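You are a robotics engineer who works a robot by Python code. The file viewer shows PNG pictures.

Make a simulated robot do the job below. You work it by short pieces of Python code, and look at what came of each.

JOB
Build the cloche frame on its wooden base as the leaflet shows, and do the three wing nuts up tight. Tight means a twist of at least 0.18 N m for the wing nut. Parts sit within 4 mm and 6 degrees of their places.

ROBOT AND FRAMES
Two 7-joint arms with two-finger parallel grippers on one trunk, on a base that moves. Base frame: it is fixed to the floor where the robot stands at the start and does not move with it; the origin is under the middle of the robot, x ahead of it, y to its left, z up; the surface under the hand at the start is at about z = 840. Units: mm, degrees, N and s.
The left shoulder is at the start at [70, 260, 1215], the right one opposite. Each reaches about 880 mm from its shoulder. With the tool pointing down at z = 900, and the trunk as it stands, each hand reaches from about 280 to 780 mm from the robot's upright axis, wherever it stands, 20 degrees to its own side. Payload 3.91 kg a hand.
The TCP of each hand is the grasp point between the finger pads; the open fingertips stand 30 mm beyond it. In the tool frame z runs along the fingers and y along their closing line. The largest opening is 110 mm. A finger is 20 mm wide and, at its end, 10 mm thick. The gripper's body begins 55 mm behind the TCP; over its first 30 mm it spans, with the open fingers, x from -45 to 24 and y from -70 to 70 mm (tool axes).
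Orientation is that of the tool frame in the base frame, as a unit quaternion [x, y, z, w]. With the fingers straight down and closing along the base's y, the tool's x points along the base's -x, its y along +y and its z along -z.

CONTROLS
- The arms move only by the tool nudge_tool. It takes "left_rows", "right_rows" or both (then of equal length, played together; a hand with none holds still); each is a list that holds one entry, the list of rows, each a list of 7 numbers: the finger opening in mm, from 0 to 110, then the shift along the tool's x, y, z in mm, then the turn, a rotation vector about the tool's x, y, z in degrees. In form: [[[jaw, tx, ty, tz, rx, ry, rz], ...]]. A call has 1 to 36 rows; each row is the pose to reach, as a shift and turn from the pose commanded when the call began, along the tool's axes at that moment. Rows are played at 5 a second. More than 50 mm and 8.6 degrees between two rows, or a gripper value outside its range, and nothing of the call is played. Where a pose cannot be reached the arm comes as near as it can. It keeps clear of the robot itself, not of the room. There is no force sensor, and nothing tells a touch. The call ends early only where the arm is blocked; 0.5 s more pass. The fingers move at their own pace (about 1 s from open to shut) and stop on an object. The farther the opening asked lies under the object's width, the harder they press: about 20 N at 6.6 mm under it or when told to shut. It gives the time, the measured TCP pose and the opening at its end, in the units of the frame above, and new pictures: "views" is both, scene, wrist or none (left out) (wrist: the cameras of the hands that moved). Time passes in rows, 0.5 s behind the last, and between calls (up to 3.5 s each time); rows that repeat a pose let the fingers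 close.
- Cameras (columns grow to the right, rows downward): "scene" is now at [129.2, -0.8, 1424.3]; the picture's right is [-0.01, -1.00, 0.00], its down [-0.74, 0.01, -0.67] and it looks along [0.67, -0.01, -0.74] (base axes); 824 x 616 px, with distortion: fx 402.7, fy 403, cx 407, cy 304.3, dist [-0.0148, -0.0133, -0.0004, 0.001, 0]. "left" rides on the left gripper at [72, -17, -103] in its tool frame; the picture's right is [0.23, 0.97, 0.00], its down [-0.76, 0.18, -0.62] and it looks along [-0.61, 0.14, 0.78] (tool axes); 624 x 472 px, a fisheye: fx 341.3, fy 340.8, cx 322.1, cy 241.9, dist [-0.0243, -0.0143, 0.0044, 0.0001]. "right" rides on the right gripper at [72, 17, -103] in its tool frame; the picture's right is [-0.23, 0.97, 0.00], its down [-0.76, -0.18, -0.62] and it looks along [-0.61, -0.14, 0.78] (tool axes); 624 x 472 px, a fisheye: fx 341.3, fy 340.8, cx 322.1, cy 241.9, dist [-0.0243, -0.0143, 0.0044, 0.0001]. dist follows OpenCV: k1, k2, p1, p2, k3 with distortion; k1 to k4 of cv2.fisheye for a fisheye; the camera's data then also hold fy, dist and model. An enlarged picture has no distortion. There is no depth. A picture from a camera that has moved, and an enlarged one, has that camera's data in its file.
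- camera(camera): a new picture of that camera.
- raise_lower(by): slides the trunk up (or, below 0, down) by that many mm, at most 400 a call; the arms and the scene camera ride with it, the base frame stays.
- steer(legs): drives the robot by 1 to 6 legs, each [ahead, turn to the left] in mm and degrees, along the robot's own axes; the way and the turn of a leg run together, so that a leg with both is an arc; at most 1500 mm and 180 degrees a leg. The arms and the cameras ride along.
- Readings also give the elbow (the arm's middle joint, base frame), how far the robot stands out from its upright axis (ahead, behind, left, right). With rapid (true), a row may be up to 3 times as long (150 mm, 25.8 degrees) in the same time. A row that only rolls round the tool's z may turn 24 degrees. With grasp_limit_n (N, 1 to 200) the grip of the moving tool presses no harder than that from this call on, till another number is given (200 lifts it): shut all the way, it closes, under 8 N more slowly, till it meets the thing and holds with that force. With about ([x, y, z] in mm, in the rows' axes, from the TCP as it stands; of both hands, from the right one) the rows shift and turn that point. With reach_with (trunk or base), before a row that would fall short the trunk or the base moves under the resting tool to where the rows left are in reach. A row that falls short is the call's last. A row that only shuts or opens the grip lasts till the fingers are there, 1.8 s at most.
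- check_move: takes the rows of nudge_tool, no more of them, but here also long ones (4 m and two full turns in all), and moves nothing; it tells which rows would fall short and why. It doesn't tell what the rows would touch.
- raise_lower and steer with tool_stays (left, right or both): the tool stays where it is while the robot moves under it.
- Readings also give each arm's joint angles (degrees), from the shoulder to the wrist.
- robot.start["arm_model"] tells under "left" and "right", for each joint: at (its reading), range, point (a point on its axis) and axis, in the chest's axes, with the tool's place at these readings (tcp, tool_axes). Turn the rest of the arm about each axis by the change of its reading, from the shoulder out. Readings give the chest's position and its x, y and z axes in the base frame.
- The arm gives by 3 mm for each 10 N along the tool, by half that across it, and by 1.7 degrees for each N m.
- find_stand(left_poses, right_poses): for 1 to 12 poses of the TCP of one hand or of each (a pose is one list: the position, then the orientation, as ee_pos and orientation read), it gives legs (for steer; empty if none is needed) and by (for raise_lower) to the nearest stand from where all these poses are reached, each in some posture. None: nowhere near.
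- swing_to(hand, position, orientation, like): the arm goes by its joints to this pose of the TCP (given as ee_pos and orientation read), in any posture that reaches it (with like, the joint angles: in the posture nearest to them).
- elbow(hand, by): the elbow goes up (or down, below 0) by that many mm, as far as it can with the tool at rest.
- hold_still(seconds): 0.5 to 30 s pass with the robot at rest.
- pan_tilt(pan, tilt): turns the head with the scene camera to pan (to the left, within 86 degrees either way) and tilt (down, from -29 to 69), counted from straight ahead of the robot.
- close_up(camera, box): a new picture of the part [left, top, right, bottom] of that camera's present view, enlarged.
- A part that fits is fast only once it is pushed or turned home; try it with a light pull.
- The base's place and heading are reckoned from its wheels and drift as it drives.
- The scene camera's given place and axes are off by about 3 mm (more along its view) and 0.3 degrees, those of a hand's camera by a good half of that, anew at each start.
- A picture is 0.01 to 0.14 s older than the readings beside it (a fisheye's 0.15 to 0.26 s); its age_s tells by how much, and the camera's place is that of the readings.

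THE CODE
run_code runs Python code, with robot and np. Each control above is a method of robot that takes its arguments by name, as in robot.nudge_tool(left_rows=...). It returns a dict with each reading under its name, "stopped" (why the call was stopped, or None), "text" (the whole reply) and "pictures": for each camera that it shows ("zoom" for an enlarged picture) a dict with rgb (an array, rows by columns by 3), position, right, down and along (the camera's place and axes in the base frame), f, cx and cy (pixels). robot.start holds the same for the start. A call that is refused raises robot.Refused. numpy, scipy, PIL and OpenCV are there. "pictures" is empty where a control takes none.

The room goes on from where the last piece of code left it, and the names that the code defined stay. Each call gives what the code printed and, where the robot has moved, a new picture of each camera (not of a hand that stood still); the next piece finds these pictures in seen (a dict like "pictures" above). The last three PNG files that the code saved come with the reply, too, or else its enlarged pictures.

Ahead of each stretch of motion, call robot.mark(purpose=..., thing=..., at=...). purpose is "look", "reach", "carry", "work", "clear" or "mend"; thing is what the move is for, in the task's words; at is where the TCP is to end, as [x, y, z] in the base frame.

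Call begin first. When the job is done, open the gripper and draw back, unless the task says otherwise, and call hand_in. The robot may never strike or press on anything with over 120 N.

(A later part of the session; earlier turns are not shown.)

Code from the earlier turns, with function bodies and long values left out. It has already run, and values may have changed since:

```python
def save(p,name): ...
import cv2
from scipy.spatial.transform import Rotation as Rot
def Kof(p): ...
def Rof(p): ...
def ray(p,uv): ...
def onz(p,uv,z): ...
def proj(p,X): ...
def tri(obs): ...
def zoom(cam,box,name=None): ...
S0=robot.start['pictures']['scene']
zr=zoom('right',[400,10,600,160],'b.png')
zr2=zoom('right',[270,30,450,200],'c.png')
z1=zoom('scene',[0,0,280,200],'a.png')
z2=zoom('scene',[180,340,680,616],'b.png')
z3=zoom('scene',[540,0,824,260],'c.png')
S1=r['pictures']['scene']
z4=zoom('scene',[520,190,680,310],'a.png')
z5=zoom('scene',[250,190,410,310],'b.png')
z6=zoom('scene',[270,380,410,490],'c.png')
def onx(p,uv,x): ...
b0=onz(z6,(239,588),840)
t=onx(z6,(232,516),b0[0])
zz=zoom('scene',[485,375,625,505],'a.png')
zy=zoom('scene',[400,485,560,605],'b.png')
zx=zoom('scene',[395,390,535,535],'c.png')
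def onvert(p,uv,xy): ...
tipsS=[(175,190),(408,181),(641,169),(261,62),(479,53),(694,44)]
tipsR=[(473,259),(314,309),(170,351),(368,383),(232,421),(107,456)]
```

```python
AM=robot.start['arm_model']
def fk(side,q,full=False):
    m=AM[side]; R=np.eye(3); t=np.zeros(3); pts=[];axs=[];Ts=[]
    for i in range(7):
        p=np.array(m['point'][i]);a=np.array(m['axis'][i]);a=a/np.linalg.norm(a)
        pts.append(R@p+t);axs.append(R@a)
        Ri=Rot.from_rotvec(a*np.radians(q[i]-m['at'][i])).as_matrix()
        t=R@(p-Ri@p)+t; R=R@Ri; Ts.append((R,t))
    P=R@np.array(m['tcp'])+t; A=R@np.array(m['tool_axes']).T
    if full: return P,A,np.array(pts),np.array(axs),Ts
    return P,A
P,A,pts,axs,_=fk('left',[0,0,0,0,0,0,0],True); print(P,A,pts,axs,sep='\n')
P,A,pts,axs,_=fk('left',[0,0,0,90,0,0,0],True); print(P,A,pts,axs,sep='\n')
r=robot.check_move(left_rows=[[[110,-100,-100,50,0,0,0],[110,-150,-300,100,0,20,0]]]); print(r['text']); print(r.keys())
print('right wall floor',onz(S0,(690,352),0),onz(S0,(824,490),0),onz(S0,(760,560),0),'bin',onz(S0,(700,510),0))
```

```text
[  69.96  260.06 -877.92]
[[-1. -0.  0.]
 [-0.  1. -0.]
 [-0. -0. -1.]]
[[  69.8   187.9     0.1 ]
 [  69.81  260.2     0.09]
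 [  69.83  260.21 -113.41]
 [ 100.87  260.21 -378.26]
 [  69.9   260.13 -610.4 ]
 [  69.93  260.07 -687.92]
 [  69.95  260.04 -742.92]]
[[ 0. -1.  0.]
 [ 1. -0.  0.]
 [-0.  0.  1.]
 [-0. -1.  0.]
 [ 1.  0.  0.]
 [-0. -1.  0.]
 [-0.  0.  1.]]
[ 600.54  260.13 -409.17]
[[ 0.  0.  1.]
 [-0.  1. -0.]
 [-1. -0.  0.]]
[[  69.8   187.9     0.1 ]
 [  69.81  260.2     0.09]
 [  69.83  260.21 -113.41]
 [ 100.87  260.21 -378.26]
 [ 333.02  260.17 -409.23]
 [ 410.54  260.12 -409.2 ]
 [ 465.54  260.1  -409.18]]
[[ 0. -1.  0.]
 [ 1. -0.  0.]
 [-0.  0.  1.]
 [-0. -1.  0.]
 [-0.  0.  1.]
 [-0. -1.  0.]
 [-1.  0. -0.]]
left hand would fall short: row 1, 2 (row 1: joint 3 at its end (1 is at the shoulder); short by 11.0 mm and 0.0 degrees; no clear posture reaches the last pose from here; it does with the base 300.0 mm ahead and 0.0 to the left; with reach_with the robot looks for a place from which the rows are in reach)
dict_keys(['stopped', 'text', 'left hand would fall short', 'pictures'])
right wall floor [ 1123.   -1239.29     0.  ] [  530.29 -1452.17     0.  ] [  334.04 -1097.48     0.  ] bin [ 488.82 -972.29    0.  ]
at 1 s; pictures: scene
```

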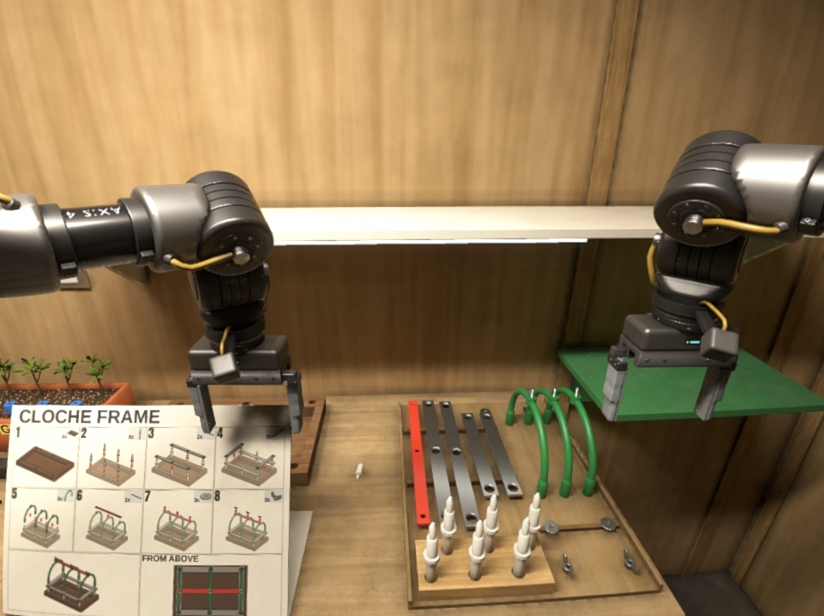

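```python
def boxpts(lo,hi,n=4):
    g=[np.linspace(lo[i],hi[i],n) for i in range(3)]
    P=np.array(np.meshgrid(*g)).reshape(3,-1).T
    k=((np.isclose(P,lo))|(np.isclose(P,hi))).sum(1)>=2
    return P[k]
def cyl(c,a,r,h0,h1,n=12,m=3):
    a=np.array(a,float);a/=np.linalg.norm(a);u=np.cross(a,[0.3,0.5,0.81]);u/=np.linalg.norm(u);v=np.cross(a,u)
    t=np.linspace(0,2*np.pi,n,endpoint=False)
    return np.vstack([np.array(c)+a*h+r*(np.outer(np.cos(t),u)+np.outer(np.sin(t),v)) for h in np.linspace(h0,h1,m)])
def cam_pts(side):
    s=1 if side=='left' else -1
    Rc=np.array([[0.23*s,0.97,0],[-0.76,0.18*s,-0.62],[-0.61,0.14*s,0.78]]).T
    return boxpts([-16,-16,-32],[16,16,0],3)@Rc.T+np.array([72,-17*s,-103])
def hand_pts(side,op=110):
    f=[boxpts([-10,op/2,-55],[10,op/2+12,30],3),boxpts([-10,-op/2-12,-55],[10,-op/2,30],3)]
    return dict(fing=np.vstack(f),body=boxpts([-45,-58,-118],[24,58,-55],4),cam=cam_pts(side),fl=cyl([0,0,0],[0,0,1],38,-160,-118))
def arm_pts(side,q):
    P,A,pts,axs,Ts=fk(side,q,True)
    out={}
    out['w6']=cyl(pts[5],axs[5],38,-42,42)
    out['l56']=cyl(pts[4],pts[5]-pts[4],42,0,77)
    out['w5']=cyl(pts[4],axs[4],45,-42,42)
    out['fore']=cyl(pts[3],pts[4]-pts[3],42,0,234,m=8)
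    out['elb']=cyl(pts[3],axs[3],55,-55,55)
    out['up']=cyl(pts[1],pts[3]-pts[1],55,0,380,m=10)
    return P,A,out
def draw(p,groups,name,scale=1):
    im=p['rgb'].copy()
    if scale!=1: im=cv2.resize(im,None,fx=scale,fy=scale,interpolation=cv2.INTER_CUBIC)
    cols=[(255,0,0),(0,255,0),(0,128,255),(255,255,0),(255,0,255),(0,255,255)]
    for i,G in enumerate(groups):
        G=np.array(G,float).reshape(-1,3)
        G=G[((G-np.array(p['position']))@np.array(p['along']))>5]
        if len(G)==0: continue
        uv=proj(p,G).reshape(-1,2)
        for u,v in uv:
            if abs(u)<5000 and abs(v)<5000: cv2.circle(im,(int(round(((u+.5)*scale-.5)*8)),int(round(((v+.5)*scale-.5)*8))),12,cols[i%6],-1,cv2.LINE_AA,3)
    save(im,name)
st=robot.start
for side,box,nm in [('left',[20,150,380,450],'a.png'),('right',[520,110,824,440],'b.png')]:
    z=zoom('scene',box)
    P,A,o=arm_pts(side,st[side+'_joint angles']); c=np.array(st['chest position'])
    G=[v+c for k,v in o.items() if k in('w6','w5','fore','elb')]+[v@A.T+P+c for v in hand_pts(side).values()]
    draw(z,G,nm)
z=zoom('scene',[0,200,200,330],'c.png'); zbr=z
```

```text
at 1 s; pictures: a.png, b.png, c.png
```

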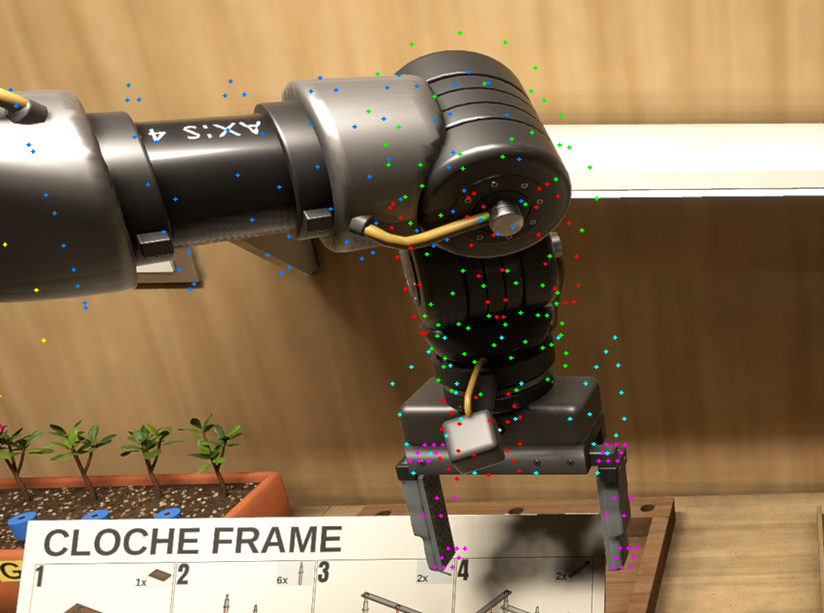

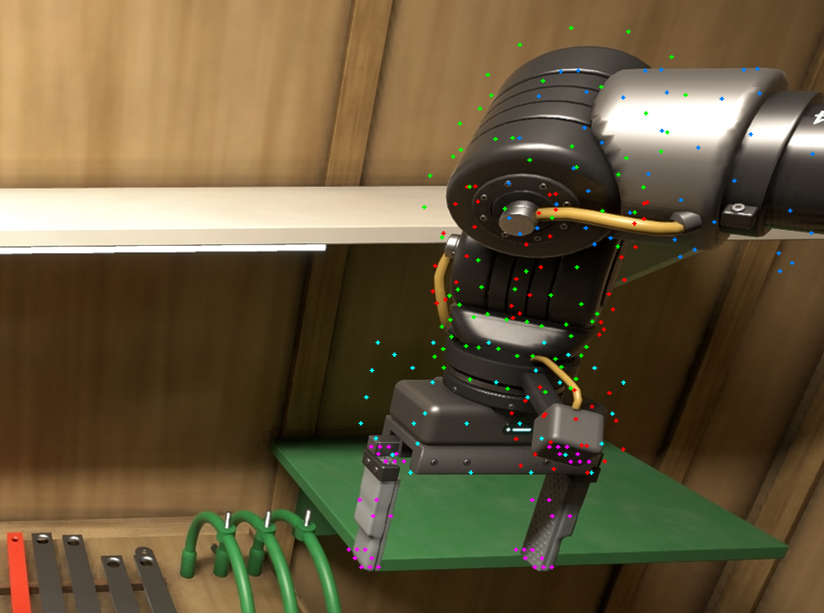

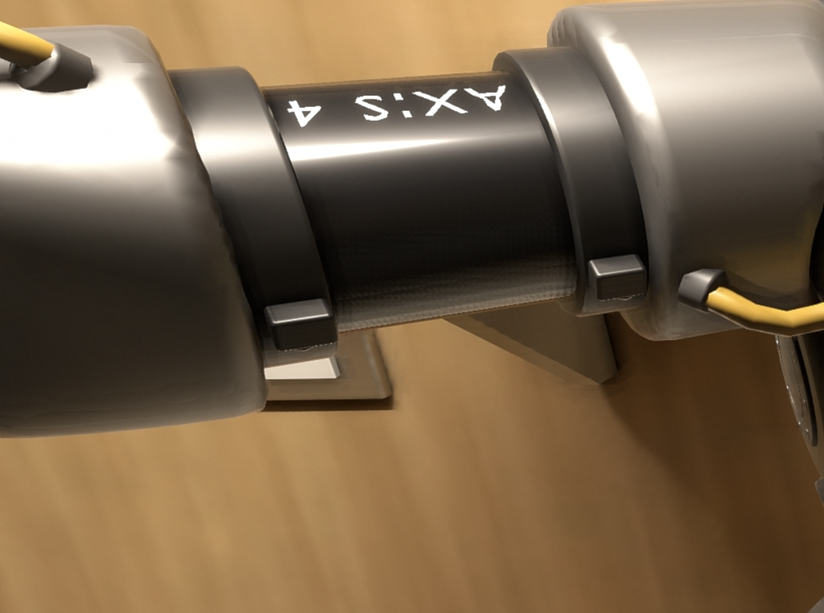

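```python
from scipy.optimize import least_squares
def Rz(a): return Rot.from_euler('z',a,degrees=True).as_matrix()
def ori(az,tilt,roll=0):
    t=np.radians(tilt); A=np.array([[-np.cos(t),0,-np.sin(t)],[0,1,0],[np.sin(t),0,-np.cos(t)]]).T
    return Rz(az)@A@Rz(roll)
def rod(a,th):
    K=np.array([[0,-a[2],a[1]],[a[2],0,-a[0]],[-a[1],a[0],0]]);return np.eye(3)+np.sin(th)*K+(1-np.cos(th))*K@K
MP={s:(np.array(AM[s]['point']),np.array([np.array(a)/np.linalg.norm(a) for a in AM[s]['axis']]),np.array(AM[s]['at']),np.array(AM[s]['tcp']),np.array(AM[s]['tool_axes']).T,np.array(AM[s]['range'])) for s in AM}
def fk(side,q,full=False):
    pp,aa,at,tcp,TA,_=MP[side];R=np.eye(3);t=np.zeros(3);pts=np.zeros((7,3));axs=np.zeros((7,3))
    for i in range(7):
        pts[i]=R@pp[i]+t;axs[i]=R@aa[i];Ri=rod(aa[i],np.radians(q[i]-at[i]));t=R@(pp[i]-Ri@pp[i])+t;R=R@Ri
    return (R@tcp+t,R@TA,pts,axs,None) if full else (R@tcp+t,R@TA)
def ik(side,P,A,q0,it=60):
    lim=MP[side][5];q=np.clip(np.array(q0,float),lim[:,0],lim[:,1])
    for k in range(it):
        p,a,pts,axs,_=fk(side,q,True)
        e=np.r_[P-p,200*Rot.from_matrix(A@a.T).as_rotvec()]
        if np.linalg.norm(e)<0.05: break
        J=np.vstack([np.cross(axs,p-pts).T,200*axs.T]);act=np.ones(7,bool)
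        for _ in range(3):
            Ja=J*act;dq=np.degrees(Ja.T@np.linalg.solve(Ja@Ja.T+100*np.eye(6),e))
            bad=((q<=lim[:,0]+1e-6)&(dq<0))|((q>=lim[:,1]-1e-6)&(dq>0))
            if not bad.any():break
            act&=~bad
        m=np.abs(dq).max()
        if m>20:dq*=20/m
        q=np.clip(q+dq,lim[:,0],lim[:,1])
    return q,np.linalg.norm(e)
YAW=2.7
def T2W(p): p=np.array(p,float); return p@Rz(YAW).T
def W2T(p): p=np.array(p,float); return p@Rz(YAW)
def sd_box(P,lo,hi):
    d=np.maximum(np.array(lo)-P,P-np.array(hi));return np.linalg.norm(np.maximum(d,0),axis=1)+np.minimum(d.max(1),0)
print('T: shelf',W2T([791,124,1315]),'leaf',W2T([634.8,172,1111]),W2T([495.6,171,840]),W2T([484.8,596,840]),'holes',W2T([757.15,222.2,873]),W2T([967.2,231.7,873]),'brk',W2T([1030,610,1164]))
OBS={'shelf':([796,-900,1315],[1060,800,1331]),'lamp':([808,-345,1302],[850,640,1316]),'wall':([1050,-2000,0],[1200,2000,2500]),'green':([770,-900,945],[1060,-437,966]),'table':([470,-422,700],[1060,1500,840])}
def clear(Pw):
    P=W2T(Pw);o={k:sd_box(P,*v).min() for k,v in OBS.items()}
    a=np.array([505,840.]);b=np.array([643,1111.]);s=np.clip(((P[:,[0,2]]-a)@(b-a))/((b-a)@(b-a)),0,1)
    d=np.linalg.norm(P[:,[0,2]]-a-np.outer(s,b-a),axis=1);dy=np.maximum(0,np.maximum(140-P[:,1],P[:,1]-575));o['leaf']=(np.hypot(d,dy)-3).min()
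    n=np.array([-150,-240.]);n/=np.linalg.norm(n);d=np.maximum((P[:,[0,2]]-[1045,1160])@n,0);dy=np.maximum(0,np.maximum(545-P[:,1],P[:,1]-585));o['brk']=np.hypot(np.hypot(d,dy),np.maximum(0,P[:,2]-1320)).min()
    return o
def hand_pts(side,op=40):
    f=[boxpts([-10,op/2,-55],[10,op/2+12,30],3),boxpts([-10,-op/2-12,-55],[10,-op/2,30],3)]
    return dict(fing=np.vstack(f),body=boxpts([-45,-58,-105],[24,58,-55],4),cam=cam_pts(side),fl=cyl([0,0,0],[0,0,1],38,-160,-105))
def arm_pts(side,q):
    P,A,pts,axs,Ts=fk(side,q,True)
    return P,A,dict(w6=cyl(pts[5],axs[5],36,-42,42),l56=cyl(pts[4],pts[5]-pts[4],40,0,77),w5=cyl(pts[4],axs[4],41,-42,42),fore=cyl(pts[3],pts[4]-pts[3],42,0,234,m=12),elb=cyl(pts[3],axs[3],55,-55,55),up=cyl(pts[1],pts[3]-pts[1],55,0,380,m=14))
def clr(side,q,C,RC,op=40,skip=()):
    P,A,o=arm_pts(side,q);o.update({k:v@A.T+P for k,v in hand_pts(side,op).items()});best=(1e9,)
    for k,v in o.items():
        for kk,d in clear(v@RC.T+C).items():
            if (k=='fing' and kk=='table') or (k,kk) in skip: continue
            if d<best[0]:best=(round(d,1),k,kk)
    return best
def tipT(tip,az,tilt,roll=0):
    A=ori(az+YAW,tilt,roll);return T2W(tip)-30*A[:,2],A
rng=np.random.default_rng(0)
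SEEDS=[[60,20,-30,60,0,-30,0],[80,40,-70,60,-30,0,60],[100,30,-100,70,-60,20,110],[50,10,0,80,0,-60,0],[70,60,-60,70,-30,-20,40],[90,10,-60,40,-30,-30,60],[60,30,-50,50,-20,-20,-120]]
def evalpose(side,P,A,C,RC):
    out=[]
    for s in SEEDS:
        q,e=ik(side,RC.T@(P-C),RC.T@A,s,40)
        if e<1: out.append((clr(side,q,C,RC),q.round(0)))
    return sorted(out,key=lambda x:-x[0][0])
YR,YM,YL=186,346,506;XN,XF,XC=767,977,872
POS={'post rack L':([537,-61,935],0,20),'post rack R':([579,-222,935],0,20),'far R':([XF,YR,965],10,20),'far L':([XF,YL,965],35,20),'near R':([XN,YR,965],30,20),'near L':([XN,YL,965],60,20),
'rail pick':([812,-100,856],0,20),'rail far':([XF,YM,990],90,20),'rail near':([XN,YM,990],90,20),'short L':([XC,YL,990],0,20),'short pick':([812,-238,856],0,20),
'hoop pick':([804,-378,1000],0,45),'hoop L':([XC,YL,1125],0,45),'hoop R':([XC,YR,1125],0,45),'ridge':([XC,YM,1130],90,50),'washer1':([622,-277,850],0,45),'washer2':([622,-390,850],0,45),'washer3':([957,-240,846],-30,45),'nut3':([949,-335,848],0,45),'nut1':([550,-385,848],0,45),'nutL':([XC,YL,1128],0,45),'nutR':([XC,YR,1128],0,45)}
import time;t0=time.time()
for (rx,ry,h,cz) in [(190,-70,-30,1215),(190,-70,-30,1280)]:
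    C=np.array([rx,ry,cz]);RC=Rz(h);print(rx,ry,h,cz)
    for n,(tip,az,tl) in POS.items():
        o=evalpose('left',*tipT(tip,az,tl),C,RC); print('  ',n,len(o),o[0] if o else '', o[-1][0] if o else '')
print(time.time()-t0)
```

```text
T: shelf [ 795.96   86.6  1315.  ] leaf [ 642.2   141.91 1111.  ] [503.11 147.46 840.  ] [512.34 572.5  840.  ] holes [766.78 186.29 873.  ] [977.04 185.88 873.  ] brk [1057.59  560.8  1164.  ]
190 -70 -30 1215
   post rack L 0  
   post rack R 1 ((np.float64(61.1), 'elb', 'shelf'), array([ 108.,   -3., -110.,  129.,  -81.,   -5., -108.])) (np.float64(61.1), 'elb', 'shelf')
   far R 4 ((np.float64(15.6), 'w5', 'lamp'), array([ 93.,  72., -87.,  81., -83., -16., 141.])) (np.float64(13.6), 'fore', 'lamp')
   far L 6 ((np.float64(23.8), 'w5', 'lamp'), array([ 93.,  72., -63.,   4., -71., -28.,  81.])) (np.float64(-3.0), 'up', 'leaf')
   near R 0  
   near L 4 ((np.float64(44.5), 'body', 'leaf'), array([ 66., 113., -74.,  95., -78., -11., 166.])) (np.float64(44.5), 'body', 'leaf')
   rail pick 1 ((np.float64(30.1), 'up', 'leaf'), array([  86.,   40., -100.,  109.,  -83.,  -27., -168.])) (np.float64(30.1), 'up', 'leaf')
   rail far 1 ((np.float64(-4.9), 'fore', 'lamp'), array([ 111.,   54., -142.,   35.,  -83.,   16., -170.])) (np.float64(-4.9), 'fore', 'lamp')
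   rail near 0  
   short L 4 ((np.float64(8.2), 'w5', 'shelf'), array([ 59., 105., -63.,  66., -70.,   9.,  89.])) (np.float64(6.4), 'w5', 'shelf')
   short pick 4 ((np.float64(67.3), 'elb', 'lamp'), array([  85.,   20.,  -97.,   85.,  -84.,  -24., -171.])) (np.float64(16.9), 'elb', 'table')
   hoop pick 6 ((np.float64(38.1), 'fing', 'green'), array([  65.,    3.,  -71.,   82.,   38., -115.,   51.])) (np.float64(38.1), 'fing', 'green')
   hoop L 4 ((np.float64(30.9), 'w6', 'brk'), array([103., 113., -64.,  81., -82., -10.,  84.])) (np.float64(27.2), 'w6', 'brk')
   hoop R 1 ((np.float64(40.5), 'w6', 'shelf'), array([ 13., 103.,   8., 131., -84., -20., 162.])) (np.float64(40.5), 'w6', 'shelf')
   ridge 1 ((np.float64(-7.9), 'l56', 'shelf'), array([ 82.,  10.,  52.,  91.,  83.,  12., -69.])) (np.float64(-7.9), 'l56', 'shelf')
   washer1 0  
   washer2 0  
   washer3 6 ((np.float64(17.6), 'up', 'leaf'), array([  80.,   35., -104.,   82.,  -34.,  -37.,  126.])) (np.float64(4.7), 'elb', 'table')
   nut3 7 ((np.float64(32.9), 'cam', 'table'), array([ 50.,  -6., -36.,  48.,  47., -66.,  18.])) (np.float64(32.9), 'cam', 'table')
   nut1 0  
   nutL 4 ((np.float64(28.9), 'w6', 'brk'), array([102., 113., -63.,  81., -82.,  -9.,  84.])) (np.float64(25.9), 'w6', 'brk')
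   nutR 1 ((np.float64(39.9), 'w6', 'shelf'), array([ 13., 103.,   8., 131., -84., -19., 162.])) (np.float64(39.9), 'w6', 'shelf')
190 -70 -30 1280
   post rack L 0  
   post rack R 1 ((np.float64(58.9), 'elb', 'shelf'), array([  99.,   -4., -116.,  125.,  -82.,  -14., -108.])) (np.float64(58.9), 'elb', 'shelf')
   far R 6 ((np.float64(19.9), 'w5', 'lamp'), array([ 60.,  69., -51.,  78., -84., -27., 134.])) (np.float64(-2.5), 'elb', 'leaf')
   far L 6 ((np.float64(15.6), 'fore', 'lamp'), array([ 75.,  71., -48.,   5., -64., -26.,  78.])) (np.float64(-2.3), 'up', 'leaf')
   near R 1 ((np.float64(25.6), 'cam', 'leaf'), array([ 121.,   78., -136.,  133.,  -83.,  -24., -153.])) (np.float64(25.6), 'cam', 'leaf')
   near L 7 ((np.float64(44.5), 'body', 'leaf'), array([ 55., 111., -83.,  95., -60., -10., 170.])) (np.float64(-2.7), 'w5', 'leaf')
   rail pick 4 ((np.float64(40.6), 'elb', 'table'), array([  25.,  -12.,   35.,  102.,  -78., -114.,   72.])) (np.float64(-2.6), 'elb', 'leaf')
   rail far 5 ((np.float64(-0.4), 'up', 'leaf'), array([  48.,   45.,   37.,   49.,  -62., -115.,  125.])) (np.float64(-6.9), 'fore', 'shelf')
   rail near 0  
   short L 6 ((np.float64(8.7), 'w5', 'shelf'), array([102., 103., -98.,  63., -72.,  -1.,  82.])) (np.float64(-2.6), 'up', 'leaf')
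   short pick 4 ((np.float64(83.6), 'elb', 'table'), array([  34.,   -7.,    8.,   78.,  -79., -110.,  104.])) (np.float64(21.2), 'elb', 'lamp')
   hoop pick 6 ((np.float64(38.2), 'fing', 'green'), array([  51.,   -3.,  -41.,   79.,  -40., -108.,  105.])) (np.float64(38.1), 'fing', 'green')
   hoop L 5 ((np.float64(32.0), 'w6', 'brk'), array([-53.,  64.,  99.,  82., -83., -18.,  78.])) (np.float64(27.7), 'w6', 'brk')
   hoop R 4 ((np.float64(39.9), 'w6', 'shelf'), array([ 27.,  95., -12., 132., -84., -30., 160.])) (np.float64(39.9), 'w6', 'shelf')
   ridge 1 ((np.float64(-7.9), 'l56', 'shelf'), array([ 73.,   9.,  54.,  92.,  83.,   6., -64.])) (np.float64(-7.9), 'l56', 'shelf')
   washer1 0  
   washer2 5 ((np.float64(34.9), 'cam', 'table'), array([  41.,   -7.,  -72.,   78.,  -25., -109.,  122.])) (np.float64(34.9), 'cam', 'table')
   washer3 6 ((np.float64(30.9), 'cam', 'table'), array([  73.,   33., -105.,   75.,  -24.,  -36.,  120.])) (np.float64(5.4), 'up', 'leaf')
   nut3 6 ((np.float64(32.9), 'cam', 'table'), array([ 48.,  -9., -31.,  36.,  40., -54.,  25.])) (np.float64(32.9), 'cam', 'table')
   nut1 5 ((np.float64(51.1), 'body', 'table'), array([  42.,  -10.,  -89.,   82.,    3., -115.,  109.])) (np.float64(51.1), 'body', 'table')
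   nutL 5 ((np.float64(29.9), 'w6', 'brk'), array([-54.,  64.,  99.,  82., -83., -18.,  78.])) (np.float64(26.5), 'w6', 'brk')
   nutR 3 ((np.float64(39.4), 'w6', 'shelf'), array([ 25.,  95., -10., 132., -84., -30., 160.])) (np.float64(39.4), 'w6', 'shelf')
4.5833094120025635
at 1 s; pictures: none, as the robot has not moved
```

```python
LIM=MP['left'][5];SH=np.array([69.8,260.2,0.1]);MIR=np.diag([1,-1,1.])
_q4=np.radians(np.linspace(12.4,150,400));_ux=31*np.cos(_q4)-378.3*np.sin(_q4);_uz=-31*np.sin(_q4)-378.3*np.cos(_q4)
_vx=_ux-31;_vz=_uz-232.1;_vl=np.hypot(_vx,_vz)
def ikall(P,A,step=4):
    # left arm, chest frame; returns q (n,7), E,W5,W6,a5,a6
    z=A[:,2];W6=P-190*z
    q7=np.radians(np.arange(-172,172.1,step));q6=np.radians(np.linspace(-115,115,47))
    F7=A@np.diag([-1,1,-1.])
    x6=np.outer(np.cos(q7),F7[:,0])-np.outer(np.sin(q7),F7[:,1]);y6=np.outer(np.sin(q7),F7[:,0])+np.outer(np.cos(q7),F7[:,1]);z6=F7[:,2]
    def ev(x6,q6):
        c=np.cos(q6)[...,None];s=np.sin(q6)[...,None]
        x5=c*x6-s*z6;z5=s*x6+c*z6;W5=W6+77.5*z5;v=W5-SH;L=np.linalg.norm(v,axis=-1)
        q4=np.interp(-L,-_vl,_q4);f=(v*x5).sum(-1)-np.interp(q4,_q4,_vx);return f,x5,z5,W5,v,L,q4
    f=ev(x6[:,None,:],np.broadcast_to(q6,(len(q7),47)))[0]
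    i,j=np.nonzero(f[:,:-1]*f[:,1:]<0)
    if len(i)==0:return None
    a=q6[j]+(q6[j+1]-q6[j])*f[i,j]/(f[i,j]-f[i,j+1]);ff,x5,z5,W5,v,L,q4=ev(x6[i],a)
    vx=(v*x5).sum(1);vz=np.interp(q4,_q4,_vz);zf=(v-vx[:,None]*x5)/vz[:,None];zf/=np.linalg.norm(zf,axis=1)[:,None];yf=np.cross(zf,x5)
    q5=np.arctan2(-(z5*yf).sum(1),(z5*zf).sum(1))
    c=np.cos(q4)[:,None];s=np.sin(q4)[:,None];xu=c*x5-s*zf;zu=s*x5+c*zf;E=SH+31*xu-378.3*zu
    out=[];
    for br in (0,1):
        q2=np.arcsin(np.clip(-zu[:,1],-1,1));q2=q2 if br==0 else np.pi-q2;c2=np.cos(q2)
        q1=np.arctan2(-zu[:,0]/c2,zu[:,2]/c2);q3=np.arctan2(xu[:,1]/c2,yf[:,1]/c2)
        q=np.degrees(np.c_[q1,q2,q3,q4,q5,a,q7[i]]);ok=((q>=LIM[:,0])&(q<=LIM[:,1])).all(1)&(L<_vl[0])&(np.abs(ff)<3)
        out.append((q[ok],E[ok],W5[ok],x5[ok],y6[i][ok]))
    q,E,W5,a5,a6=[np.vstack([o[k] for o in out]) for k in range(5)]
    if len(q)==0:return None
    return q,E,W5,np.tile(W6,(len(q),1)),a5,a6
P,A=fk('left',[70,30,-40,70,-30,-40,50]);o=ikall(P,A);k=np.argmin(np.abs(o[0][:,6]-50));print(o[0][k],fk('left',o[0][k])[0]-P)
def sdf(Pw):
    P=W2T(Pw);d=np.min([sd_box(P,*v) for v in OBS.values()],0)
    a=np.array([505,840.]);b=np.array([643,1111.]);s=np.clip(((P[:,[0,2]]-a)@(b-a))/((b-a)@(b-a)),0,1)
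    e=np.linalg.norm(P[:,[0,2]]-a-np.outer(s,b-a),axis=1);dy=np.maximum(0,np.maximum(140-P[:,1],P[:,1]-575));d=np.minimum(d,np.hypot(e,dy)-3)
    n=np.array([-150,-240.]);n/=np.linalg.norm(n);e=np.maximum((P[:,[0,2]]-[1045,1160])@n,0);dy=np.maximum(0,np.maximum(545-P[:,1],P[:,1]-585))
    return np.minimum(d,np.hypot(np.hypot(e,dy),np.maximum(0,P[:,2]-1320)))
def sols(side,Pw,Aw,C,RC,step=4):
    P=RC.T@(Pw-C);A=RC.T@Aw;M=np.eye(3)
    if side=='right':P=MIR@P;A=MIR@A@MIR;M=MIR
    o=ikall(P,A,step)
    if o is None:return None
    q,E,W5,W6,a5,a6=o;S=np.tile(SH,(len(q),1))
    pts=[S+(E-S)*t for t in(.4,.55,.7,.85,1)]+[E+(W5-E)*t for t in(.2,.4,.6,.8)]+[W5+a5*15,W5-a5*15,(W5+W6)/2,W6+a6*15,W6-a6*15]
    rad=np.array([55]*4+[60,52,45,40,42,43,43,40,39,39.])
    X=np.stack(pts,1);d=(sdf((X.reshape(-1,3)@M)@RC.T+C).reshape(len(q),-1)-rad).min(1)
    self_=(np.hypot(X[:,3:,0]-20,X[:,3:,1])-rad[3:]-150).min(1)
    mar=np.minimum(q-LIM[:,0],LIM[:,1]-q).min(1)
    return q,np.minimum(d,self_+20),mar,(E@M)@RC.T+C
def score(side,Pw,Aw,C,RC):
    o=sols(side,Pw,Aw,C,RC,8)
    if o is None:return -99,None
    q,d,mar,E=o;s=np.minimum(np.minimum(d,40),mar*4+10);k=np.argmax(s+0.01*mar);return s[k],q[k]
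POS['ridge']=([XC,YM,1130],90,55);POS['ridge-']=([XC,YM,1130],-90,55);POS['rail far-']=([XF,YM,990],-90,20);POS['rail near-']=([XN,YM,990],-90,20)
t0=time.time();RES={}
for side in('left','right'):
  for rx in(120,190):
    for ry in range(-300,501,100):
      for h in((-45,-30,-15,0,15) if side=='left' else (-15,0,15,30,45,60)):
        RES[side,rx,ry,h]=np.array([[score(side,*tipT(*v),np.array([rx,ry,cz]),Rz(h))[0] for cz in(1200,1300,1400)] for v in POS.values()])
print(time.time()-t0);print(list(POS))
for k in sorted(RES,key=lambda k:-np.clip(RES[k].max(1),-20,25).sum())[:16]: print(k,RES[k].max(1).round().astype(int).tolist())
```

```text
[ 69.12  29.21 -37.68  69.96 -30.09 -40.7   48.  ] [ 0.1  -0.12  0.22]
13.939279556274414
['post rack L', 'post rack R', 'far R', 'far L', 'near R', 'near L', 'rail pick', 'rail far', 'rail near', 'short L', 'short pick', 'hoop pick', 'hoop L', 'hoop R', 'ridge', 'washer1', 'washer2', 'washer3', 'nut3', 'nut1', 'nutL', 'nutR', 'ridge-', 'rail far-', 'rail near-']
('right', 120, 200, 60) [24, 40, 40, 40, 39, 40, 40, 27, 13, 30, 40, 40, 40, 40, -35, 40, 40, 40, 40, 40, 39, 40, -15, 33, 29]
('right', 120, 300, 45) [11, 40, 40, 40, 40, 39, 40, 31, 16, 29, 40, 40, 40, 27, -31, 40, 40, 40, 40, 40, 40, 29, -15, 33, 29]
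('right', 190, 300, 30) [28, 40, 40, 40, 40, 40, 40, 29, 1, 25, 40, 40, 40, 40, -38, 40, 40, 40, 40, 40, 40, 40, -45, 29, 25]
('left', 190, -100, -30) [26, 15, 40, 40, 31, 40, 40, 31, 14, 40, 40, 40, 40, 40, -35, 40, 40, 40, 40, 40, 40, 40, -15, 12, 40]
('left', 190, 0, -45) [16, 40, 26, 40, 18, 40, 40, 23, 5, 22, 40, 40, 30, 39, -34, 40, 40, 40, 40, 40, 28, 38, -15, 33, 35]
('left', 120, 0, -45) [-99, 40, 40, 40, 40, 40, 40, 33, 17, 40, 40, 40, 40, 40, -31, 40, 40, 40, 40, 40, 39, 40, -15, 21, 40]
('right', 120, 400, 45) [27, 40, 39, 40, 37, 40, 40, 26, 18, 10, 40, 40, 34, 40, -23, 40, 40, 40, -99, 40, 36, 40, -16, 33, 26]
('left', 190, -100, -45) [-99, 33, 35, 40, 10, 40, 40, 29, 10, 40, 40, 40, 40, 36, -27, 40, 40, 40, 40, 38, 39, 35, -14, 28, 40]
('left', 120, -100, -45) [18, 25, 40, -99, 40, 40, 40, 33, 21, 40, 40, 40, 40, 40, 1, 40, 40, 40, 40, 40, 40, 40, -99, -99, 40]
('left', 120, 0, -30) [23, 40, 40, 36, 40, 40, 40, 27, 24, 40, 40, 40, 31, 40, -20, 40, 40, 40, -99, 30, 34, 40, -15, -99, 40]
('right', 120, 400, 30) [40, 40, 40, 32, 40, 40, 40, 26, 22, 40, 40, 40, 25, 40, -19, 40, 40, 40, -99, 40, 27, 40, -15, -99, 18]
('right', 120, 200, 45) [25, 40, 40, -99, 34, 40, 40, 29, 18, 40, 40, 40, 40, 40, -36, 40, 40, 40, 40, 40, 40, 40, -99, -99, 26]
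('right', 190, 400, 15) [40, 40, 40, 32, 37, 40, 40, 33, 17, 25, 40, 40, 32, 29, -29, 40, 40, 40, -99, 40, 35, 31, -99, -99, 33]
('left', 120, 100, -45) [-99, 40, 35, 40, 34, 40, 40, 27, 17, 18, 40, 40, 35, 26, -26, 40, 40, 40, -99, 40, 37, 28, -16, 33, 33]
('right', 190, 500, 15) [40, 40, 40, 40, 39, 40, 40, 33, 20, 10, 40, -99, 32, 40, -17, 40, 40, 40, -99, 40, 35, 40, -99, 26, 24]
('left', 190, -200, -15) [27, 40, 40, -99, 40, 40, 40, -99, 26, 40, 40, 40, 40, 40, 2, 40, 40, 40, 40, 40, 40, 40, -99, -99, 40]
at 1 s; pictures: none, as the robot has not moved
```

```python
def score2(side,Pw,Aw,C,RC):
    o=sols(side,Pw,Aw,C,RC,8)
    if o is None:return -99,None
    q,d,mar,E=o;ok=(q[:,0]>20)&(q[:,2]<15)
    if not ok.any():return -99,None
    s=np.where(ok,np.minimum(np.minimum(d,45),mar*3+5),-99);k=np.argmax(s+0.01*mar);return s[k],q[k]
def bestaz(side,tip,azs,tl,C,RC):
    r=[(score2(side,*tipT(tip,a,tl),C,RC),a) for a in azs];return max(r,key=lambda x:x[0][0])
PH1={'rackL':([537,-61,965],range(-120,1,20),20),'rackR':([579,-222,965],range(-120,1,20),20),'farR':([XF,YR,965],(-20,0,20),20),'farL':([XF,YL,965],(0,20,40),20),'nearR':([XN,YR,965],(-20,0,20,40),15),'nearM':([XN,YM,965],(20,40,60),15),'nearL':([XN,YL,965],(20,40,60),15),
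'railp':([812,-100,856],(0,),15),'railF':([XF,YM,990],(90,),15),'railN':([XN,YM,990],(90,),15),'shp':([812,-238,856],(0,),15),'shL':([XC,YL,990],(0,),15),'shR':([XC,YR,990],(0,),15),'hoopp':([804,-378,1000],(0,),45),'hoopL':([XC,YL,1125],(0,),45),'hoopR':([XC,YR,1125],(0,),45)}
t0=time.time();R2={}
for side in ('left','right'):
 for rx in(90,130,170):
  for ry in (range(-150,151,50) if side=='left' else range(150,501,50)):
    for h in((-45,-35,-25,-15) if side=='left' else (5,15,25,35,45,60)):
      for cz in(1280,1340,1400):
        R2[side,rx,ry,h,cz]=np.array([bestaz(side,*v,np.array([rx,ry,cz]),Rz(h))[0][0] for v in PH1.values()])
print(time.time()-t0,list(PH1))
for nm,sl in(('posts',slice(0,7)),('rails',slice(7,13)),('hoops',slice(13,16)),('all',slice(0,16))):
  print(nm)
  for k in sorted(R2,key=lambda k:-R2[k][sl].min()-0.2*R2[k].clip(-20,45).mean())[:8]: print(k,R2[k].round().astype(int).tolist())
```

```text
36.449870347976685 ['rackL', 'rackR', 'farR', 'farL', 'nearR', 'nearM', 'nearL', 'railp', 'railF', 'railN', 'shp', 'shL', 'shR', 'hoopp', 'hoopL', 'hoopR']
posts
('right', 130, 500, 15, 1340) [45, 45, 45, 45, 45, 45, 45, 45, -99, 9, -99, 17, -18, -99, 8, 39]
('right', 90, 500, 25, 1340) [45, 45, 45, 45, 45, 45, 45, 45, -99, 7, -99, 1, -19, -99, 5, 37]
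('right', 90, 450, 35, 1400) [45, 45, 45, 45, 45, 44, 44, 45, -99, -1, -99, 18, -16, -99, 23, 37]
('right', 130, 450, 25, 1400) [45, 45, 45, 45, 45, 43, 44, 45, -99, 0, -99, 27, -17, -99, 20, 36]
('right', 90, 500, 35, 1400) [45, 45, 45, 45, 45, 45, 44, -99, -99, 0, -99, -1, -17, -99, 16, 22]
('left', 170, 0, -15, 1400) [45, 45, 44, 45, 45, 45, 45, 45, -99, -12, -99, 15, -20, -99, -99, 29]
('right', 130, 500, 25, 1400) [45, 45, 45, 45, 45, 44, 43, 45, -99, -1, -99, 1, -17, -99, 14, 37]
('right', 170, 500, 15, 1400) [45, 45, 42, 45, 45, 44, 43, 45, -99, 1, -99, 12, -17, -99, 19, 39]
rails
('left', 170, -100, -25, 1400) [24, 39, 40, -99, 45, 44, 45, 45, 22, -10, 45, -6, -19, 45, 25, -99]
('left', 170, -50, -15, 1340) [19, 45, 35, -99, 45, 45, 45, 45, 33, -11, 44, 12, -19, 7, 14, 38]
('left', 130, 0, -25, 1340) [29, 45, 34, 45, 37, 38, 43, 45, 33, -7, 45, -1, -20, 9, 18, 29]
('right', 170, 400, 15, 1280) [-99, 45, 23, 25, 45, 44, 45, 45, 27, 9, 45, 2, -20, 45, 12, 5]
('left', 170, -50, -25, 1400) [21, 45, 39, -99, 45, 26, 45, 45, 33, -13, 45, -15, -20, 45, 23, 28]
('right', 170, 450, 15, 1280) [17, 45, 22, 30, 45, 43, 45, 45, 27, 6, 45, -14, -20, 45, 11, 29]
('right', 170, 350, 25, 1340) [-99, 45, 23, 45, 37, 26, 45, 45, 29, -3, 45, 17, -21, 45, 15, 13]
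('right', 130, 450, 25, 1280) [23, 45, 23, 37, 45, 45, 45, 45, 26, 3, 45, -16, -21, -99, 8, 42]
hoops
('right', 130, 250, 35, 1400) [-99, 45, 45, -99, 39, 35, 45, 45, -99, -3, 45, 45, -13, 45, 42, 43]
('right', 90, 200, 45, 1400) [8, 45, 45, -99, 43, 41, 45, 45, -99, 1, 45, -99, -9, 45, 42, 45]
('right', 90, 300, 25, 1400) [29, 45, 45, -99, 45, 45, 45, 45, -99, 12, 45, -99, 24, 45, 42, 41]
('right', 90, 200, 35, 1400) [7, 45, 45, -99, 45, 45, 45, 45, -99, 16, 45, -99, 5, 45, 41, 45]
('right', 90, 150, 45, 1400) [-99, 41, 45, -99, 42, 45, 45, 45, -99, 6, 45, -99, -2, 45, 42, 43]
('right', 130, 200, 35, 1400) [8, 45, 45, -99, 33, 42, 45, 45, -99, 3, 45, -99, -3, 45, 42, 41]
('right', 90, 250, 35, 1400) [20, 45, 45, -99, 45, 45, 45, 45, -99, 6, 45, -99, -7, 45, 42, 41]
('right', 170, 350, 15, 1400) [20, 45, 45, -99, 45, 44, 45, 45, -99, 3, 45, 23, -16, 45, 39, 39]
all
('left', 130, 0, -25, 1340) [29, 45, 34, 45, 37, 38, 43, 45, 33, -7, 45, -1, -20, 9, 18, 29]
('right', 170, 450, 15, 1280) [17, 45, 22, 30, 45, 43, 45, 45, 27, 6, 45, -14, -20, 45, 11, 29]
('right', 170, 400, 25, 1340) [23, 45, 27, 45, 40, 23, 37, 45, 26, -6, 45, -13, -21, 45, 11, 2]
('right', 170, 300, 35, 1400) [9, 45, 35, 45, 33, 6, 27, 45, 16, -14, 45, 34, -23, 45, 35, 40]
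('left', 130, 50, -45, 1400) [5, 45, 27, -1, 30, 45, 45, 45, -16, -14, 45, -3, -24, 45, 20, 22]
('right', 130, 350, 35, 1400) [26, 45, 45, 45, 43, 29, 38, 45, -34, -6, 45, 36, -21, 40, 37, 5]
('right', 90, 300, 35, 1400) [26, 45, 45, -99, 45, 45, 45, 45, -99, 2, 45, 45, -13, 45, 40, 32]
('right', 90, 300, 25, 1400) [29, 45, 45, -99, 45, 45, 45, 45, -99, 12, 45, -99, 24, 45, 42, 41]
at 1 s; pictures: none, as the robot has not moved
```

```python
np.set_printoptions(precision=1,suppress=True,linewidth=170)
C=np.array([170,0,1400.]);RC=Rz(-15)
def show(side,P,A,C,RC,n=7,step=4):
    o=sols(side,P,A,C,RC,step)
    if o is None: print('   none');return
    q,d,mar,E=o;k=np.argsort(E[:,2]);k=[i for i in k if q[i,0]>0 and q[i,2]<30]
    for i in [k[int(j)] for j in np.linspace(0,len(k)-1,n)] if k else []: print('   ',q[i].round(),'clr %.0f mar %.0f'%(d[i],mar[i]),E[i].round())
for nm,tip,az,tl in [('ready',[537,-61,1060],-60,20),('rackL',[537,-61,935],-60,20),('rackL',[537,-61,935],-90,20),('rackR',[579,-222,935],-60,20),('via',[800,0,1040],-20,20),('farR',[XF,YR,965],0,20),('farL',[XF,YL,965],30,20),('nearR',[XN,YR,965],0,20),('nearR',[XN,YR,965],-30,20),('nearL',[XN,YL,965],45,20)]:
    print(nm,az,tl);show('left',*tipT(tip,az,tl),C,RC,5)
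```

```text
ready -60 20
    [ 106.    3. -127.  138.  -51.  -34.  172.] clr 130 mar 0 [ 661.  132. 1484.]
    [ 106.    3. -127.  138.  -51.  -34.  172.] clr 130 mar 0 [ 661.  132. 1484.]
    [ 106.    3. -127.  138.  -51.  -34.  172.] clr 130 mar 0 [ 661.  132. 1484.]
    [ 106.    3. -127.  138.  -51.  -34.  172.] clr 130 mar 0 [ 661.  132. 1484.]
    [ 106.    3. -127.  138.  -51.  -34.  172.] clr 130 mar 0 [ 661.  132. 1484.]
rackL -60 20
    [   0.    8.  -44.  124.   28. -100.  -24.] clr 81 mar 15 [ 336.  255. 1022.]
    [   7.   12.  -56.  123.   45. -100.  -28.] clr 79 mar 15 [ 379.  271. 1030.]
    [  17.   16.  -70.  123.   65. -102.  -32.] clr 75 mar 13 [ 437.  277. 1047.]
    [  71.   15. -112.  123.  -65.  -48.  148.] clr 76 mar 19 [ 660.  210. 1267.]
    [  92.   -4. -146.  124.  -29.  -44.  156.] clr 86 mar 1 [ 659.   96. 1389.]
rackL -90 20
    [   1.    1.  -37.  120.   44. -109.  -76.] clr 70 mar 6 [ 334.  215. 1022.]
    [   7.    7.  -48.  119.   62. -111.  -80.] clr 99 mar 4 [ 379.  239. 1028.]
    [ 63.  25. -98. 119. -63. -37. 100.] clr 61 mar 21 [ 643.  277. 1234.]
    [  77.   20. -119.  120.  -44.  -34.  104.] clr 54 mar 24 [ 671.  243. 1303.]
    [  87.   12. -136.  121.  -28.  -32.  108.] clr 51 mar 11 [ 680.  194. 1358.]
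rackR -60 20
    [ 13. -12. -39.  96.  -2. -93.   0.] clr 36 mar 11 [ 381.  113. 1048.]
    [ 13. -14. -30.  95. -31. -94.  20.] clr 28 mar 9 [ 379.  103. 1052.]
    [ 14. -17. -23.  92. -58. -94.  40.] clr 26 mar 6 [ 385.   85. 1060.]
    [ 17. -20. -17.  86. -83. -96.  60.] clr 30 mar 1 [ 398.   63. 1074.]
    [  96.  -20. -144.   95.  -27.  -18.  160.] clr 149 mar 3 [ 604.   -1. 1411.]
via -20 20
    [  26.   -3.   -6.  103.   -4. -109.    8.] clr 32 mar 6 [ 488.  161. 1076.]
    [  27.   -7.    2.  102.  -21. -110.   16.] clr 36 mar 5 [ 482.  136. 1079.]
    [  31.    8.  -28.  101.   38. -111.  -12.] clr 12 mar 4 [ 525.  214. 1091.]
    [  35.   12.  -37.   99.   55. -113.  -20.] clr 4 mar 2 [ 547.  231. 1108.]
    [ 108.   17. -141.  101.  -38.  -11.  168.] clr 20 mar 4 [ 674.  227. 1488.]
farR 0 20
    [ 41.  10.  10.  59.  -0. -81.   4.] clr -21 mar 33 [ 582.  235. 1141.]
    [ 44.   6.  11.  56.  28. -79. -24.] clr -13 mar 29 [ 590.  204. 1151.]
    [ 47.  21.  -2.  50. -48. -71.  56.] clr 9 mar 36 [ 608.  291. 1179.]
    [ 62.  31. -52.  42. -63. -37.  96.] clr 20 mar 21 [ 646.  323. 1261.]
    [  90.   26. -143.   55.  -32.   10.  152.] clr -26 mar 4 [ 679.  290. 1377.]
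farL 30 20
    [ 52.  34.  21.  24.   1. -64.   8.] clr 50 mar 22 [ 613.  381. 1235.]
    [ 53.  34.  22.  24.   4. -64.   4.] clr 51 mar 22 [ 615.  378. 1236.]
    [ 53.  33.  23.  23.   8. -63.   0.] clr 52 mar 21 [ 617.  375. 1237.]
    [ 54.  33.  25.  22.  11. -62.  -4.] clr 53 mar 20 [ 620.  372. 1240.]
    [ 57.  32.  28.  18.  18. -59. -12.] clr 54 mar 16 [ 627.  369. 1253.]
nearR 0 20
    [  10.    3.   12.  112.   -3. -102.    8.] clr -35 mar 13 [ 405.  237. 1034.]
    [  12.   -2.   21.  111.  -21. -103.   16.] clr -37 mar 12 [ 408.  205. 1036.]
    [  10.   15.   -7.  111.   34. -103.   -8.] clr -37 mar 12 [ 422.  297. 1045.]
    [  18.   28.  -31.  107.   75. -109.  -24.] clr -42 mar 6 [ 474.  355. 1083.]
    [  96.   43. -137.  110.  -43.  -29.  168.] clr 33 mar 4 [ 649.  392. 1407.]
nearR -30 20
    [  13.    2.   14.  109.   28. -106.  -52.] clr -32 mar 9 [ 420.  223. 1038.]
    [  14.   -4.   24.  110.    9. -105.  -44.] clr -35 mar 10 [ 418.  189. 1040.]
    [  15.   16.   -8.  106.   67. -111.  -68.] clr -22 mar 4 [ 448.  298. 1055.]
    [ 49.  57. -62. 106. -68. -32. 112.] clr 33 mar 16 [ 559.  478. 1259.]
    [  99.   49. -143.  109.  -28.  -21.  128.] clr 36 mar 4 [ 631.  427. 1416.]
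nearL 45 20
    [ 11.  24.  28.  92.  41. -98.  -8.] clr -27 mar 17 [ 436.  374. 1073.]
    [  12.   27.   22.   90.   58. -100.  -20.] clr -32 mar 15 [ 443.  386. 1082.]
    [  14.   32.   13.   85.   82. -103.  -36.] clr -19 mar 2 [ 459.  405. 1099.]
    [ 21.  73. -31.  87. -70. -33. 152.] clr 39 mar 14 [ 463.  562. 1294.]
    [  98.   75. -137.   91.  -47.  -18.  168.] clr 41 mar 4 [ 514.  550. 1395.]
at 1 s; pictures: none, as the robot has not moved
```

```python
def swivel(E,W,S):
    u=W-S;u=u/np.linalg.norm(u,axis=-1,keepdims=True);up=np.array([0,0,1.])-u*u[...,2:3];up/=np.linalg.norm(up,axis=-1,keepdims=True);lf=np.cross(up,u)
    return np.degrees(np.arctan2(((E-S)*up).sum(-1),((E-S)*lf).sum(-1)))
def srange(P,A,C,RC,cmin=12,mmin=3):
    o=sols('left',P,A,C,RC,2)
    if o is None:return None
    q,d,mar,E=o;S=RC@SH+C;sw=swivel(E,np.tile(P-190*A[:,2],(len(E),1)),S)
    ok=(d>cmin)&(mar>mmin)&(q[:,0]>-10)&(q[:,2]<15)&(q[:,6]>30)&(sw>-50)&(sw<100)
    if not ok.any():return None
    return int(sw[ok].min()),int(sw[ok].max())
P1={'rackL':([537,-61,965],(-100,-80,-60),20),'rackR':([579,-222,965],(-100,-80,-60),20),'via':([800,40,1000],(-60,-40,-20),20),'farR':([XF,YR,965],(-40,-20,0),20),'farL':([XF,YL,965],(0,20,40),20),'nearR':([XN,YR,965],(-40,-20),20),'nearL':([XN,YL,965],(0,20,40),20)}
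out=[];t0=time.time()
for rx in(90,130,170):
  for ry in (-50,0,50,100):
    for h in(-35,-25,-15,-5):
      for cz in(1280,1340,1400):
        C=np.array([rx,ry,cz]);RC=Rz(h);row=[]
        for tip,azs,tl in P1.values():
            rr=[(srange(*tipT(tip,a,tl),C,RC),a) for a in azs];rr=[x for x in rr if x[0]]
            if not rr:break
            row.append(max(rr,key=lambda x:x[0][1]-x[0][0]))
        else: out.append((min(x[0][1] for x in row)-max(x[0][0] for x in row),(rx,ry,h,cz),row))
print(time.time()-t0,list(P1))
for o in sorted(out,key=lambda x:-x[0])[:14]:print(o)
```

```text
5.927475690841675 ['rackL', 'rackR', 'via', 'farR', 'farL', 'nearR', 'nearL']
(21, (130, 100, -15, 1340), [((-2, 55), -100), ((-15, 54), -100), ((11, 58), -20), ((-46, 32), 0), ((-48, 89), 20), ((1, 48), -40), ((1, 37), 0)])
(20, (90, 100, -25, 1280), [((8, 58), -80), ((0, 62), -100), ((16, 53), -40), ((-26, 67), 0), ((-43, 95), 20), ((12, 41), -20), ((18, 38), 0)])
(19, (170, 50, -5, 1280), [((9, 61), -80), ((0, 43), -100), ((16, 61), -40), ((-24, 68), 0), ((-43, 98), 20), ((4, 50), -40), ((8, 35), 0)])
(8, (130, 100, -15, 1280), [((11, 67), -80), ((0, 59), -100), ((18, 57), -40), ((-28, 70), 0), ((-37, 92), 0), ((5, 45), -40), ((6, 26), 0)])
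(6, (90, 50, -35, 1280), [((13, 37), -80), ((2, 56), -100), ((18, 39), -20), ((-27, 24), -40), ((0, 95), 20), ((18, 29), -20), ((0, 77), 0)])
(2, (90, 100, -35, 1340), [((13, 40), -100), ((-8, 54), -100), ((14, 46), -20), ((-40, 16), -40), ((-34, 18), 40), ((-1, 34), -40), ((0, 67), 0)])
(1, (90, 100, -35, 1280), [((11, 38), -100), ((2, 57), -100), ((22, 46), -20), ((-15, 23), -40), ((-30, 94), 40), ((11, 30), -40), ((4, 72), 0)])
(1, (130, 0, -25, 1280), [((13, 34), -100), ((0, 56), -100), ((17, 47), -20), ((-8, 18), -20), ((-33, 97), 20), ((7, 27), -40), ((3, 66), 0)])
(0, (170, 50, -15, 1340), [((12, 51), -100), ((-10, 62), -100), ((13, 51), -20), ((-45, 13), -40), ((-47, 41), 40), ((3, 40), -40), ((4, 33), 20)])
(-2, (170, 50, -15, 1280), [((13, 38), -100), ((0, 65), -100), ((21, 53), -40), ((-6, 21), -40), ((-26, 49), 40), ((5, 37), -40), ((10, 19), 20)])
(-5, (130, 100, -25, 1280), [((18, 49), -100), ((1, 66), -80), ((25, 50), -40), ((-10, 20), -20), ((-22, 38), 40), ((12, 41), -40), ((5, 52), 0)])
(-5, (170, 100, -15, 1280), [((11, 68), -80), ((1, 55), -100), ((27, 59), -40), ((-12, 22), -40), ((25, 28), 40), ((21, 51), -20), ((5, 23), 0)])
(-8, (130, 50, -25, 1280), [((27, 35), -100), ((0, 60), -100), ((20, 52), -20), ((-7, 19), -20), ((-26, 91), 40), ((12, 37), -20), ((8, 59), 0)])
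(-8, (130, 50, -25, 1340), [((21, 42), -100), ((-5, 57), -100), ((12, 51), -20), ((-46, 13), -40), ((-38, 13), 20), ((4, 40), -40), ((-3, 52), 0)])
at 1 s; pictures: none, as the robot has not moved
```

```python
P1={'rackL':([537,-61,965],(-100,-90,-80,-60),20),'rackR':([579,-222,965],(-110,-100,-80,-60),20),'via':([800,40,1000],(-60,-40,-20),20),'farR':([XF,YR,965],(-40,-20,0),20),'farL':([XF,YL,965],(0,20,40),20),'nearR':([XN,YR,965],(-40,-20),20),'nearM':([XN,YM,965],(-20,0,20),20),'nearL':([XN,YL,965],(0,20,40),20)}
for rx,ry,h in[(180,0,0),(180,0,-5),(180,8,5),(180,40,0),(170,50,-5),(150,70,-10)]:
  for cz in(1260,1300,1340):
    C=np.array([rx,ry,cz]);RC=Rz(h);row=[]
    for tip,azs,tl in P1.values():
        rr=[(srange(*tipT(tip,a,tl),C,RC),a) for a in azs];rr=[x for x in rr if x[0]]
        row.append(max(rr,key=lambda x:x[0][1]-x[0][0]) if rr else None)
    print((rx,ry,h,cz),row)
for s in('left','right'):
    q=robot.start[s+'_joint angles'];P,A,pts,axs,_=fk('left',q,True);print(s,swivel(pts[3],pts[5],pts[1]))
```

```text
(180, 0, 0, 1260) [((8, 68), -90), ((0, 49), -100), ((10, 61), -40), ((-21, 97), 0), None, ((4, 48), -40), ((6, 43), -20), ((3, 37), 0)]
(180, 0, 0, 1300) [((6, 63), -100), ((-1, 45), -100), ((11, 63), -20), ((-42, 87), 0), None, ((3, 48), -40), ((4, 43), -20), ((1, 40), 0)]
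(180, 0, 0, 1340) [((-1, 60), -90), ((-4, 41), -110), ((8, 61), -20), ((-48, 88), 0), None, ((-1, 48), -40), ((-6, 44), -20), ((-7, 43), 0)]
(180, 0, -5, 1260) [((10, 37), -100), ((1, 58), -100), ((14, 57), -40), ((-1, 75), -40), ((-40, -15), 40), ((7, 45), -40), ((7, 37), -20), ((12, 34), 20)]
(180, 0, -5, 1300) [((17, 52), -100), ((1, 58), -110), ((14, 59), -20), ((-32, 29), -20), ((-24, -24), 20), ((7, 46), -40), ((7, 42), 0), ((0, 33), 0)]
(180, 0, -5, 1340) [((3, 58), -80), ((-3, 54), -110), ((11, 57), -20), ((-48, 28), -20), None, ((-5, 47), -40), ((2, 44), 0), ((-5, 37), 0)]
(180, 8, 5, 1260) [((5, 71), -90), None, ((7, 63), -40), ((-43, -26), 0), None, ((7, 53), -40), ((3, 46), -20), ((4, 43), 0)]
(180, 8, 5, 1300) [((0, 65), -100), None, ((3, 61), -40), ((-48, -43), 0), None, ((0, 52), -40), ((1, 46), -20), ((-3, 45), 0)]
(180, 8, 5, 1340) [((-4, 59), -100), None, ((-3, 59), -40), None, None, ((-5, 52), -40), ((-2, 46), -20), ((-7, 45), 0)]
(180, 40, 0, 1260) [((3, 70), -100), None, ((11, 63), -40), ((-24, 85), 0), ((-46, -37), 20), ((9, 51), -40), ((10, 43), -20), ((14, 42), 20)]
(180, 40, 0, 1300) [((5, 62), -100), None, ((14, 63), -20), ((-43, 96), -20), ((-16, -16), 20), ((0, 51), -40), ((1, 44), -20), ((1, 40), 0)]
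(180, 40, 0, 1340) [((0, 62), -100), None, ((5, 64), -20), ((-47, 91), 0), None, ((-3, 51), -40), ((-2, 45), -20), ((-3, 44), 0)]
(170, 50, -5, 1260) [((11, 64), -100), ((3, 46), -110), ((14, 60), -40), ((-18, 68), 0), ((-31, 96), 20), ((6, 47), -40), ((9, 39), -20), ((9, 32), 0)]
(170, 50, -5, 1300) [((0, 64), -100), ((-3, 40), -110), ((16, 59), -20), ((-37, 62), -20), ((-46, -25), 20), ((5, 47), -40), ((8, 40), -20), ((0, 37), 0)]
(170, 50, -5, 1340) [((-2, 57), -100), ((-9, 35), -100), ((7, 61), -20), ((-49, 22), -20), ((-44, -2), 20), ((0, 48), -40), ((3, 42), -20), ((-3, 38), 0)]
(150, 70, -10, 1260) [((10, 59), -100), ((2, 56), -110), ((12, 59), -40), ((-20, 64), -20), ((-29, 98), 0), ((8, 48), -40), ((8, 40), -20), ((12, 33), 20)]
(150, 70, -10, 1300) [((6, 61), -90), ((-2, 52), -100), ((15, 58), -20), ((-36, 52), -20), ((-48, 95), 20), ((6, 48), -40), ((7, 41), -20), ((9, 38), 20)]
(150, 70, -10, 1340) [((-3, 54), -100), ((-8, 48), -110), ((11, 59), -20), ((-48, 18), -20), ((-48, -28), 40), ((2, 49), -40), ((2, 43), -20), ((-4, 39), 0)]
left 42.9931838683811
right 43.632292061814205
at 1 s; pictures: none, as the robot has not moved
```

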